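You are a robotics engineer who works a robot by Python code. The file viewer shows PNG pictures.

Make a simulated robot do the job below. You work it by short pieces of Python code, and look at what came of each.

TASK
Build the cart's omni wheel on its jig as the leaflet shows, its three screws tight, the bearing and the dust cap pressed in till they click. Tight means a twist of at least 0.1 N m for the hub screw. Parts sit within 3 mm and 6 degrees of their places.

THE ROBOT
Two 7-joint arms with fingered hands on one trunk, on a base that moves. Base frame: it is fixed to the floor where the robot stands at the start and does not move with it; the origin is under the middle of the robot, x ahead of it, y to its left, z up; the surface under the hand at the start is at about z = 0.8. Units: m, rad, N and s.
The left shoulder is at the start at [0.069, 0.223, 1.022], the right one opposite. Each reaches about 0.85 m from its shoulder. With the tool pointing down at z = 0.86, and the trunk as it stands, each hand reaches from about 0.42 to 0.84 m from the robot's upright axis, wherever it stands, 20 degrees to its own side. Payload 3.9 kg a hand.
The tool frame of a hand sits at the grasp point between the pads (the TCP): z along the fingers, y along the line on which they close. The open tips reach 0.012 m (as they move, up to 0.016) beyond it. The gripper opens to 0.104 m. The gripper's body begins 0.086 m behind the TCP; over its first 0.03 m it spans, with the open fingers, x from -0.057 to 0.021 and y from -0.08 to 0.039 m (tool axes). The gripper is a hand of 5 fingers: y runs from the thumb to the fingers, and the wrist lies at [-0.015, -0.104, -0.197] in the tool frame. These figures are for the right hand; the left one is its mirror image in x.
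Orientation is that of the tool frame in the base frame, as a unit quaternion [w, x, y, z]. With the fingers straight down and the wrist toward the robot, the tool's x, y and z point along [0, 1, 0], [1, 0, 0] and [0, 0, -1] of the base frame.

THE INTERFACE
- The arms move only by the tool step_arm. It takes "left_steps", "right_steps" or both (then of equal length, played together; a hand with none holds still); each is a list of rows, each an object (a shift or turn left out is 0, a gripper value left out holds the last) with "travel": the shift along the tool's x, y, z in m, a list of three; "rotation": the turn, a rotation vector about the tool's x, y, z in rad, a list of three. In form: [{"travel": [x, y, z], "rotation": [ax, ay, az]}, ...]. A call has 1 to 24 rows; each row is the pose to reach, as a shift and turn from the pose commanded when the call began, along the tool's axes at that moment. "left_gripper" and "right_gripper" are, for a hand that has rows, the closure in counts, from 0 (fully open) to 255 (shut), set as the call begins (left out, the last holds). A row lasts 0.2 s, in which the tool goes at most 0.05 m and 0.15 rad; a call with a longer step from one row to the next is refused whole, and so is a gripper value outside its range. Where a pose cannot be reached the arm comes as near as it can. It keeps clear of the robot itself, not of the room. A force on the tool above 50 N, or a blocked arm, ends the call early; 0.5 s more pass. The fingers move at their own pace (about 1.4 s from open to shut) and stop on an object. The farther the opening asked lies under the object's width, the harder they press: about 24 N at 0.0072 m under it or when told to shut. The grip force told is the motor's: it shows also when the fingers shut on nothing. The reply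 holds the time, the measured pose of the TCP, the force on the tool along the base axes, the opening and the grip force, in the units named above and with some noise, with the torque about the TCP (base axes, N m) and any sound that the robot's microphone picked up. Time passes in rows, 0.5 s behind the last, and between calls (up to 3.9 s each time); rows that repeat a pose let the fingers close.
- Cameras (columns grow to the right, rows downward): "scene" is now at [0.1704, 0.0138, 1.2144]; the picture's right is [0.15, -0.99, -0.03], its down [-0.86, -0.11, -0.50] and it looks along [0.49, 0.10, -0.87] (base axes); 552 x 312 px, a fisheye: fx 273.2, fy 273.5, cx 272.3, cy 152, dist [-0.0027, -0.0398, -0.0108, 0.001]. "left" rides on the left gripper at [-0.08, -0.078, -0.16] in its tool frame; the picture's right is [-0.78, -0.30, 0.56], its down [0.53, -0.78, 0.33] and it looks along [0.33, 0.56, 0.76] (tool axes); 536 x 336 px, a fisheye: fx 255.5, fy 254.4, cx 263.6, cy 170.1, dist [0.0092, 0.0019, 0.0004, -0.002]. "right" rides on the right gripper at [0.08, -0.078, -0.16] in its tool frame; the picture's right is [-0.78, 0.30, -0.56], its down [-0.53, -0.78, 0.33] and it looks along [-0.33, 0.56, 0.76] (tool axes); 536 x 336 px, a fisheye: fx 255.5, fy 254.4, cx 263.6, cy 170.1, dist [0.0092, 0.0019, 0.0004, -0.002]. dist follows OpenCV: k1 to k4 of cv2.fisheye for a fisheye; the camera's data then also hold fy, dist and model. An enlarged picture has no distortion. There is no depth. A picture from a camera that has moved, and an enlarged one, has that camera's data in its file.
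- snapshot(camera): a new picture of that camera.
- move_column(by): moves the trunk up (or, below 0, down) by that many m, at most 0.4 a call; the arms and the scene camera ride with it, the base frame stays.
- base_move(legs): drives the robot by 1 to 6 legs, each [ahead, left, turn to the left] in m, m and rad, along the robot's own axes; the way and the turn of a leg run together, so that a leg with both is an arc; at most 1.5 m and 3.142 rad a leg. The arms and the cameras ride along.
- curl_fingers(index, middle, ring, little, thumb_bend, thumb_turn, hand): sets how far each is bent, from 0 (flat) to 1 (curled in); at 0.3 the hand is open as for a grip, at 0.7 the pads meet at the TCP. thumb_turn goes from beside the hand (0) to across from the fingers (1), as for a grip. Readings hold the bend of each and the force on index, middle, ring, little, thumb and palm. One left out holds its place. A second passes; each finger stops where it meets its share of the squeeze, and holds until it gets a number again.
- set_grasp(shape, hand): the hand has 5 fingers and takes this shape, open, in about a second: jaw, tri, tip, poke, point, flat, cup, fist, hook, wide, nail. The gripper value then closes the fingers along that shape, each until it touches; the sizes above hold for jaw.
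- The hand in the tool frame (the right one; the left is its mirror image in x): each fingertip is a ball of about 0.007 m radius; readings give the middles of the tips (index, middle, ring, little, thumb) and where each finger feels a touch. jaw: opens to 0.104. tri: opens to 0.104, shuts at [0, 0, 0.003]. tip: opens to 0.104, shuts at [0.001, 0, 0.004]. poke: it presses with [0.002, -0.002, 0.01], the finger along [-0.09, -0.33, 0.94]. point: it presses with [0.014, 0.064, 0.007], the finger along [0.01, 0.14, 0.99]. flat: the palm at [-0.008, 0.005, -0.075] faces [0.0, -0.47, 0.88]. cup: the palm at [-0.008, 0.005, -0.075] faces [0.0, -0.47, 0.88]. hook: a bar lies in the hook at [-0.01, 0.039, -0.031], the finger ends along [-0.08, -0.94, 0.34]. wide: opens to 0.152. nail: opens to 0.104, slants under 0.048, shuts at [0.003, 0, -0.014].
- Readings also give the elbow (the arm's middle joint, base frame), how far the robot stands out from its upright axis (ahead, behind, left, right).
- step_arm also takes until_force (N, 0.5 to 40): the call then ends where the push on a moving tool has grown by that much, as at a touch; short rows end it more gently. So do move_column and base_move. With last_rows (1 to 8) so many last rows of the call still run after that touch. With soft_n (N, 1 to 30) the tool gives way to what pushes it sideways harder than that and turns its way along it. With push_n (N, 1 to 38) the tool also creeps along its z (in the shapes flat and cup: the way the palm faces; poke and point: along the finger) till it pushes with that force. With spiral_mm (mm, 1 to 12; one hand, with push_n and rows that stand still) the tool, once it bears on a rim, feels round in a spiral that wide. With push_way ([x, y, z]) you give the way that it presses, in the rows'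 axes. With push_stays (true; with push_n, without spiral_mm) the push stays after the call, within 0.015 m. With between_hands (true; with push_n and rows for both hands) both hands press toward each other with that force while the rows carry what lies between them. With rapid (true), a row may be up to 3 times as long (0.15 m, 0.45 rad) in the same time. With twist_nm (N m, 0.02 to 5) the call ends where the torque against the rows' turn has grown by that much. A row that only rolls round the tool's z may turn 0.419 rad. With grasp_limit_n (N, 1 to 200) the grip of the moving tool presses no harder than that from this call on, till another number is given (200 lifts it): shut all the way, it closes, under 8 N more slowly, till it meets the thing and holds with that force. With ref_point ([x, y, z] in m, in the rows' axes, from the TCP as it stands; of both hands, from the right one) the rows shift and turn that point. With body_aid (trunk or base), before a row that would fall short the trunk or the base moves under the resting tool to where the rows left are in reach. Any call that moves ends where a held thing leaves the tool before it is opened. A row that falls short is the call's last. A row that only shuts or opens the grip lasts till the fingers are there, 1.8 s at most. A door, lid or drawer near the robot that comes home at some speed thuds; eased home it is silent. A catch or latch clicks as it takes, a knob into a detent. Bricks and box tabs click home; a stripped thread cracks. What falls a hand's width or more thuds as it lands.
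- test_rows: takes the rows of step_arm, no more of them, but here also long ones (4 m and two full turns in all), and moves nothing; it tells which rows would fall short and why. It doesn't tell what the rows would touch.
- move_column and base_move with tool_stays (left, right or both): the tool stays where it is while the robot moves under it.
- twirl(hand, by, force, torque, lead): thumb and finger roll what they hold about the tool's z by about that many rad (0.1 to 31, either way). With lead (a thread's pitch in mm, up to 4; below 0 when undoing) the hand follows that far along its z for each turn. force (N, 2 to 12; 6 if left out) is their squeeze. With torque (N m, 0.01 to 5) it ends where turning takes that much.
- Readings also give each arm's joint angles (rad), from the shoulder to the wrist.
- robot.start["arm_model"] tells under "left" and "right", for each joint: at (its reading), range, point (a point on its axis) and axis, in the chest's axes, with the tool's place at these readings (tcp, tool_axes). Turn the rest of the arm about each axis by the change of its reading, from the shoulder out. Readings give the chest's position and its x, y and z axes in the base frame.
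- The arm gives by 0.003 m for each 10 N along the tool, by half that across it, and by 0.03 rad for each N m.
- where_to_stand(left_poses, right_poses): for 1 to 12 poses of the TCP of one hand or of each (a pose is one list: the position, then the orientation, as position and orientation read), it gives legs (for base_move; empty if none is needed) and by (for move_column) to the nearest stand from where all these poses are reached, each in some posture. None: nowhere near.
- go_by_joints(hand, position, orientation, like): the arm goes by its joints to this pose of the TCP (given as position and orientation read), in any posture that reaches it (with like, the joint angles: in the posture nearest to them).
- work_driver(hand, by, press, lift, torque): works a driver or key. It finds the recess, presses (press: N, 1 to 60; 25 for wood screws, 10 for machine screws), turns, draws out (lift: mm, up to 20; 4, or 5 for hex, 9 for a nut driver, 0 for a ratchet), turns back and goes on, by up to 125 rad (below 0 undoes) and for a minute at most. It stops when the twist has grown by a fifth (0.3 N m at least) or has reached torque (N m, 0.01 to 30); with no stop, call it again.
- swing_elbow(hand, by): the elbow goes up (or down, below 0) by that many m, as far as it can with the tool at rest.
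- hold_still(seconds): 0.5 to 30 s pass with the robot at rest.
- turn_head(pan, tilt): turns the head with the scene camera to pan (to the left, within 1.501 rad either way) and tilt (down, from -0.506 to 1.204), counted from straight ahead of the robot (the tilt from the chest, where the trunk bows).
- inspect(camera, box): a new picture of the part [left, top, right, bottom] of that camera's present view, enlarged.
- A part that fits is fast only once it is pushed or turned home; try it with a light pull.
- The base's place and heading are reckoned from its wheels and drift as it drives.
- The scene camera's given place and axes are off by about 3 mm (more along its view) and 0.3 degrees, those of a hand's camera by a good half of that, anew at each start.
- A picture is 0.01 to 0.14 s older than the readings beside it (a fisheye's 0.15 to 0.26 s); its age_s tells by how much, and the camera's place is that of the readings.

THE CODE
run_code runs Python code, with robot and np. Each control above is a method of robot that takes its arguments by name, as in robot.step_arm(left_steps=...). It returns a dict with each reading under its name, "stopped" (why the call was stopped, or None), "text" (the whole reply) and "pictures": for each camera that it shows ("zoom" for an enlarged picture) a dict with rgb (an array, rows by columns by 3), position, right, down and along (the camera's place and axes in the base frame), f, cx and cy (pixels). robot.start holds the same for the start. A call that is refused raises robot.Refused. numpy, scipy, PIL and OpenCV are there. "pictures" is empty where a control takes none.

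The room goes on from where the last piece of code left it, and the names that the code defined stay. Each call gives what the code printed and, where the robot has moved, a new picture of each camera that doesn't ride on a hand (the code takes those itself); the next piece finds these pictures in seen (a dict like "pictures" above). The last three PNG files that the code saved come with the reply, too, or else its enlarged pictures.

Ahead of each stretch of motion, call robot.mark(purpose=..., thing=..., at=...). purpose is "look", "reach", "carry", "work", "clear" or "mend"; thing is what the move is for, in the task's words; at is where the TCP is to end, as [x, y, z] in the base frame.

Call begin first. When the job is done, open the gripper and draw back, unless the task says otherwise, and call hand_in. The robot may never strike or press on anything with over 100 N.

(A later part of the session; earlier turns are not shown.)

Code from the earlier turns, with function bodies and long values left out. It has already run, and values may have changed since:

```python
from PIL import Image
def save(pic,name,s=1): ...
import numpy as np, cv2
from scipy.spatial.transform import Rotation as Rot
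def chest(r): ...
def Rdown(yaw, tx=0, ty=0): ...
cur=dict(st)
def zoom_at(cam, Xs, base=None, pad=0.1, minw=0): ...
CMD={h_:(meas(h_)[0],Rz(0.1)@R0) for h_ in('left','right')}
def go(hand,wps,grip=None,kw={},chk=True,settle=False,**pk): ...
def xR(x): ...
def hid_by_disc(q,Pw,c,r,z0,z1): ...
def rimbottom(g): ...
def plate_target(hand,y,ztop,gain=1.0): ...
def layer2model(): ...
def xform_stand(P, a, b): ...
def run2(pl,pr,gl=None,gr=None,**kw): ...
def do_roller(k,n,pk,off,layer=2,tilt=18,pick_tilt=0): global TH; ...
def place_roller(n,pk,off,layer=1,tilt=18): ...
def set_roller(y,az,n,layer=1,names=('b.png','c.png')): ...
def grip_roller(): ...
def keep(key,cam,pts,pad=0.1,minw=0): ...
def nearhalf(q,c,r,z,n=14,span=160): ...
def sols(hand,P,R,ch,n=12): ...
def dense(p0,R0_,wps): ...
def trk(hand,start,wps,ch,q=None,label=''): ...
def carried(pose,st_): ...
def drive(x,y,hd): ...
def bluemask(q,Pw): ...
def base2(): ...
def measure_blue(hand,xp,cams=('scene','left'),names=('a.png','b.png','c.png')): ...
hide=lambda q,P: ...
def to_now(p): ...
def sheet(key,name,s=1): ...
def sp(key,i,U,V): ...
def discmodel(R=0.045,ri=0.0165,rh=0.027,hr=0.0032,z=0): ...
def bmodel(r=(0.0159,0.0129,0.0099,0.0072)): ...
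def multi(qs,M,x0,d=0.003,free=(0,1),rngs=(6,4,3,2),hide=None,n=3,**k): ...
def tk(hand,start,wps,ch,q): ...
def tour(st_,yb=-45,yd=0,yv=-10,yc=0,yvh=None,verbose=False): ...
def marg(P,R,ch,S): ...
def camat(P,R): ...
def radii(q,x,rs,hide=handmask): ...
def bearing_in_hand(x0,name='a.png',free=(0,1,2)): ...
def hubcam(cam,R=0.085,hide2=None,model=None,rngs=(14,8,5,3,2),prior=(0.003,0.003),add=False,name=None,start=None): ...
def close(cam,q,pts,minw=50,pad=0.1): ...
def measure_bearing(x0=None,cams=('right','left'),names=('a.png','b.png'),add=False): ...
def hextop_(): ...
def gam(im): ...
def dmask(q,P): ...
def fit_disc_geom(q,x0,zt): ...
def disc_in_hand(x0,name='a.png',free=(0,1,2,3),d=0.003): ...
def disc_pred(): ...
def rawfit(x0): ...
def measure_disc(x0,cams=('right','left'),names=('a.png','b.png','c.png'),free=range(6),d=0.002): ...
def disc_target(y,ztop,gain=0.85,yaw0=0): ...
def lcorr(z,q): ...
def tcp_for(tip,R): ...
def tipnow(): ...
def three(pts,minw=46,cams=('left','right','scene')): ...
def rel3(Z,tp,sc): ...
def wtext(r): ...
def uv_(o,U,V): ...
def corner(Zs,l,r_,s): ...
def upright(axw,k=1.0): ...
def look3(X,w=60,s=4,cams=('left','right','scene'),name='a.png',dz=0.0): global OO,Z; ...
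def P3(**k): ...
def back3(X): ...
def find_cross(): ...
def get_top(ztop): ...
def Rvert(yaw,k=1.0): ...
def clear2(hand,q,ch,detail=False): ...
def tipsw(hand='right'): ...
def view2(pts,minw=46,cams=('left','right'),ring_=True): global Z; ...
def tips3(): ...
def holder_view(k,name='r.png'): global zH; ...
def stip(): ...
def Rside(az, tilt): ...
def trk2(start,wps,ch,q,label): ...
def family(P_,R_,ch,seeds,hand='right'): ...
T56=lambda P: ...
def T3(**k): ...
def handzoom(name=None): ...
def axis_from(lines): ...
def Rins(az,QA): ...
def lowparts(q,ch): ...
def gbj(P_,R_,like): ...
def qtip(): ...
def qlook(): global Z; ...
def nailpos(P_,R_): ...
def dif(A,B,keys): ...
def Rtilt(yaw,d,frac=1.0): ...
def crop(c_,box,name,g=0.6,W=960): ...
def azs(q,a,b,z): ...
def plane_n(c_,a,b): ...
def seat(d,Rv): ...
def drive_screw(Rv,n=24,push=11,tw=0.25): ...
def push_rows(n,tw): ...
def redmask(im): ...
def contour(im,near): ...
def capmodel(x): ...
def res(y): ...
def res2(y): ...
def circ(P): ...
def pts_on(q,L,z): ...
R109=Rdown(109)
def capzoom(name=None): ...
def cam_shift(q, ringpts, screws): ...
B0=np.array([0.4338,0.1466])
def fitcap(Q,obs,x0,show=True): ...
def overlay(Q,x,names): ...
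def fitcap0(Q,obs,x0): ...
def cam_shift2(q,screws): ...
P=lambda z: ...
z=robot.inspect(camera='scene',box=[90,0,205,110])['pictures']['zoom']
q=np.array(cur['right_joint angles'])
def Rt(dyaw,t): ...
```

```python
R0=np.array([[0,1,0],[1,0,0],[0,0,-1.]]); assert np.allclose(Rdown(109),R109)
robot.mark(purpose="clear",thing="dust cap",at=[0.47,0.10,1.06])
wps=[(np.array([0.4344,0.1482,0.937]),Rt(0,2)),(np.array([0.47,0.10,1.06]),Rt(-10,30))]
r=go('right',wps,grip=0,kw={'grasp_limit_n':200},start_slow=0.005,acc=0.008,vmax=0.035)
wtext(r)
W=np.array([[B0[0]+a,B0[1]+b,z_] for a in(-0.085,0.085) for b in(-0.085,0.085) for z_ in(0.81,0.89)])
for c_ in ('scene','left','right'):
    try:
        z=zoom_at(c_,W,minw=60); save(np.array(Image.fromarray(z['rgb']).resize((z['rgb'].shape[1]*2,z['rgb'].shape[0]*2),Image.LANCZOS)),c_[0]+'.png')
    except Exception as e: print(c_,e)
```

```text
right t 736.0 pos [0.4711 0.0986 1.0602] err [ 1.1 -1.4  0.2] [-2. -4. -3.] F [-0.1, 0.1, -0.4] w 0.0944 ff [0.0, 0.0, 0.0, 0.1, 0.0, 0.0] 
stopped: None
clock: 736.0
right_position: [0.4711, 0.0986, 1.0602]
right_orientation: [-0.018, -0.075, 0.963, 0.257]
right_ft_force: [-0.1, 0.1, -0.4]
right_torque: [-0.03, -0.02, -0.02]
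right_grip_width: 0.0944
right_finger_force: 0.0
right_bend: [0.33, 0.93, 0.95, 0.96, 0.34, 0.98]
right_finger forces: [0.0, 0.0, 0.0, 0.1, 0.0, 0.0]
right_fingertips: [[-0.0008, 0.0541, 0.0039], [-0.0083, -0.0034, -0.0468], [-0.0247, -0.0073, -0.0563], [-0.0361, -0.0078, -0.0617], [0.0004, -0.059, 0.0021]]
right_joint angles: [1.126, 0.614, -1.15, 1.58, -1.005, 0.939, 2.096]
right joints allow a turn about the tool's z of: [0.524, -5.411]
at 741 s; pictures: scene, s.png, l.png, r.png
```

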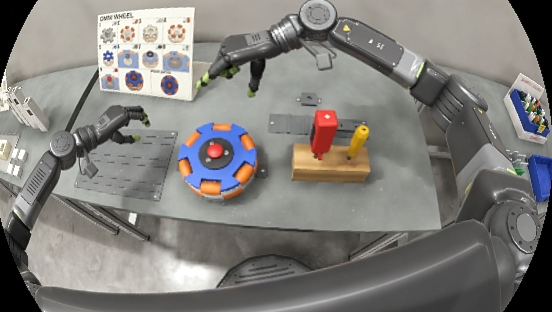

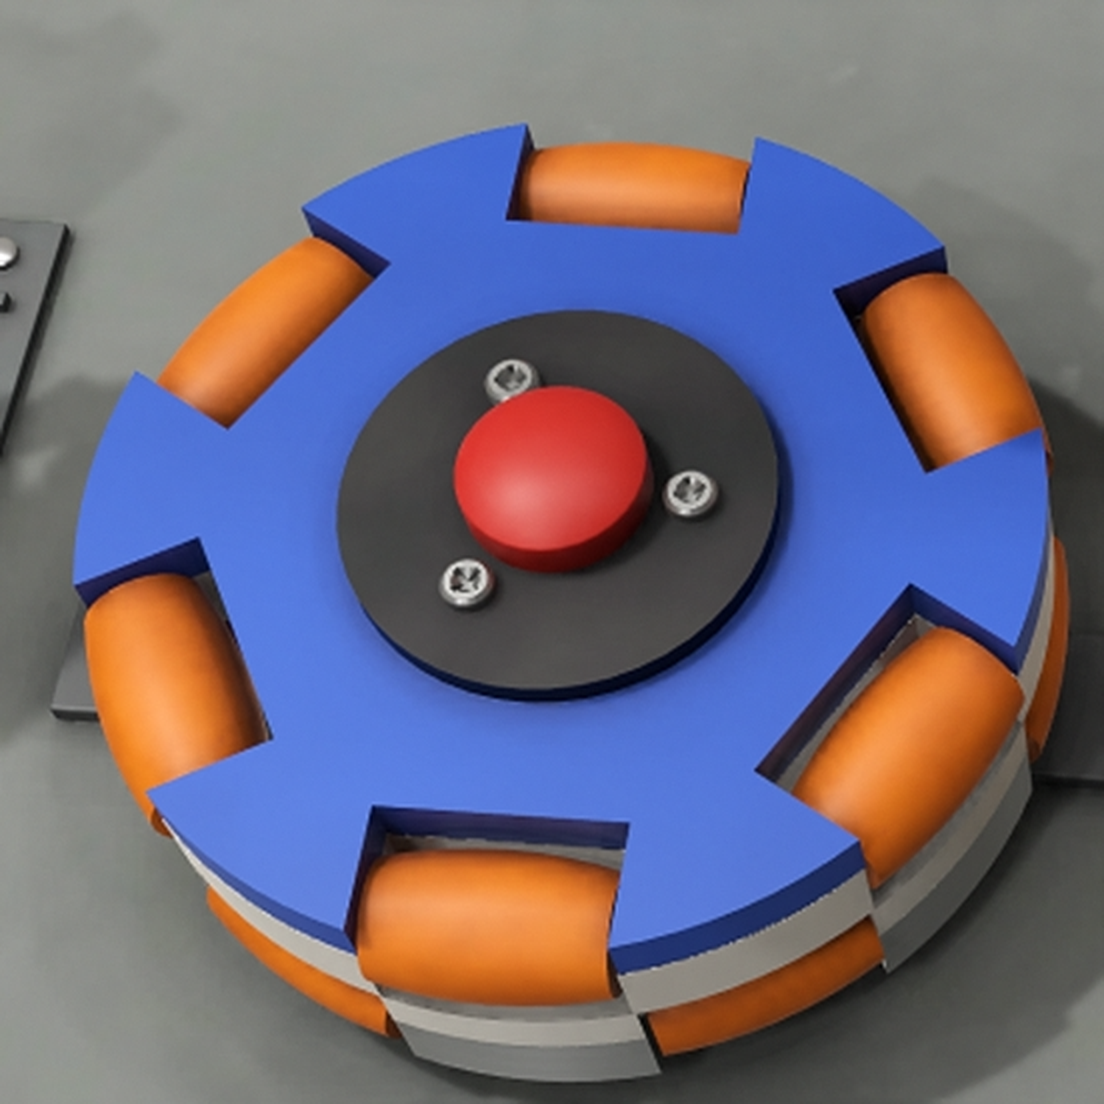

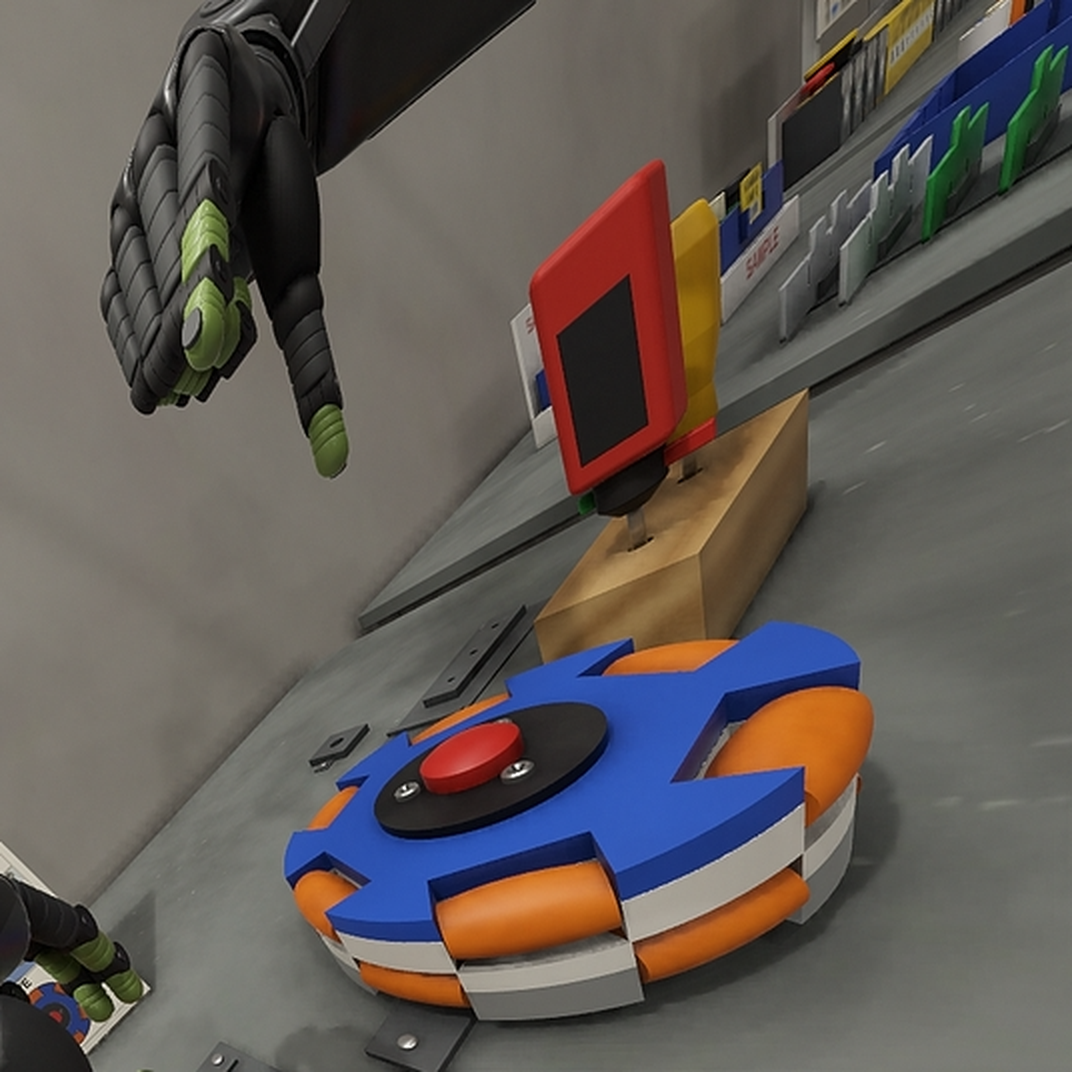

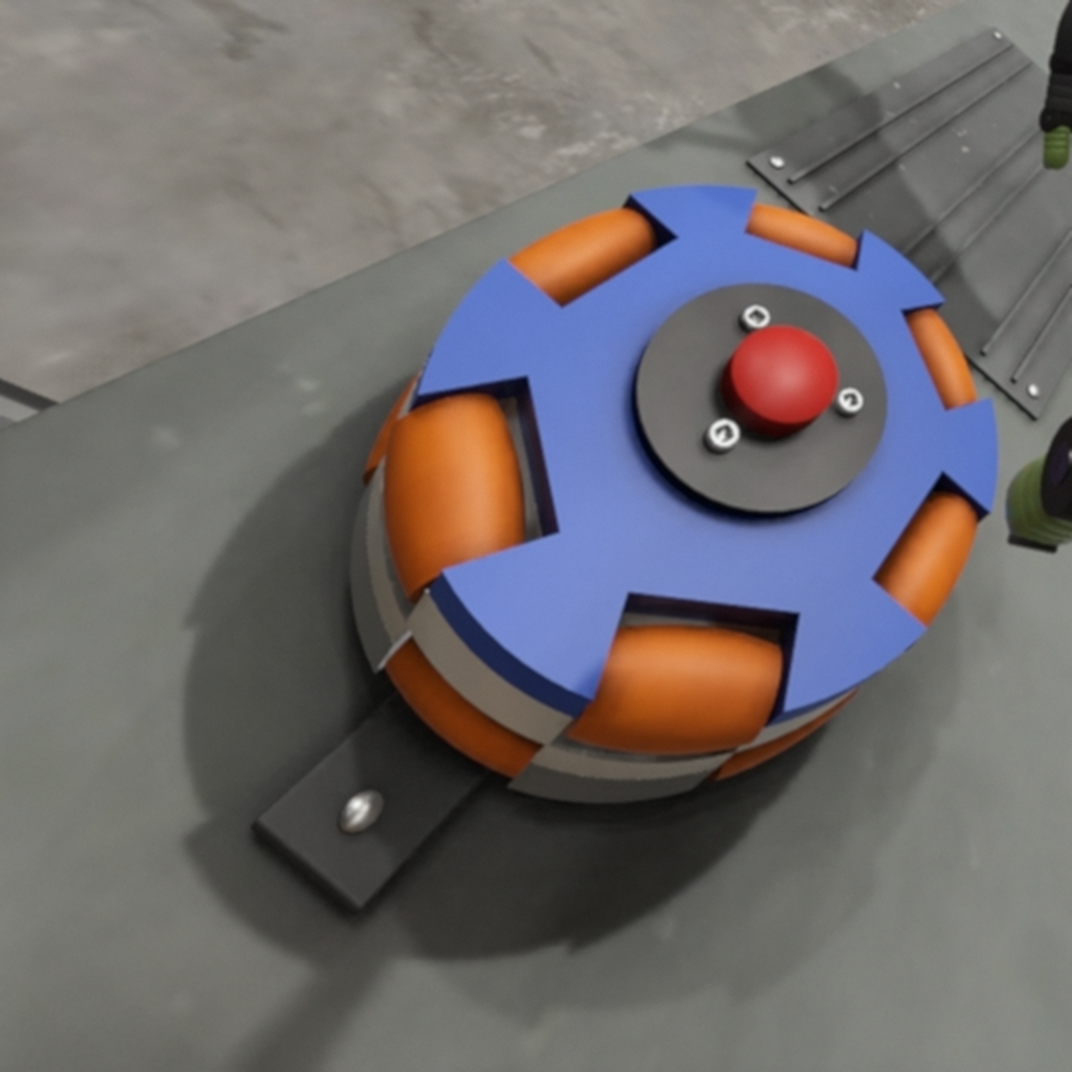

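Request:
hand_in()

```text
Handed in.
```

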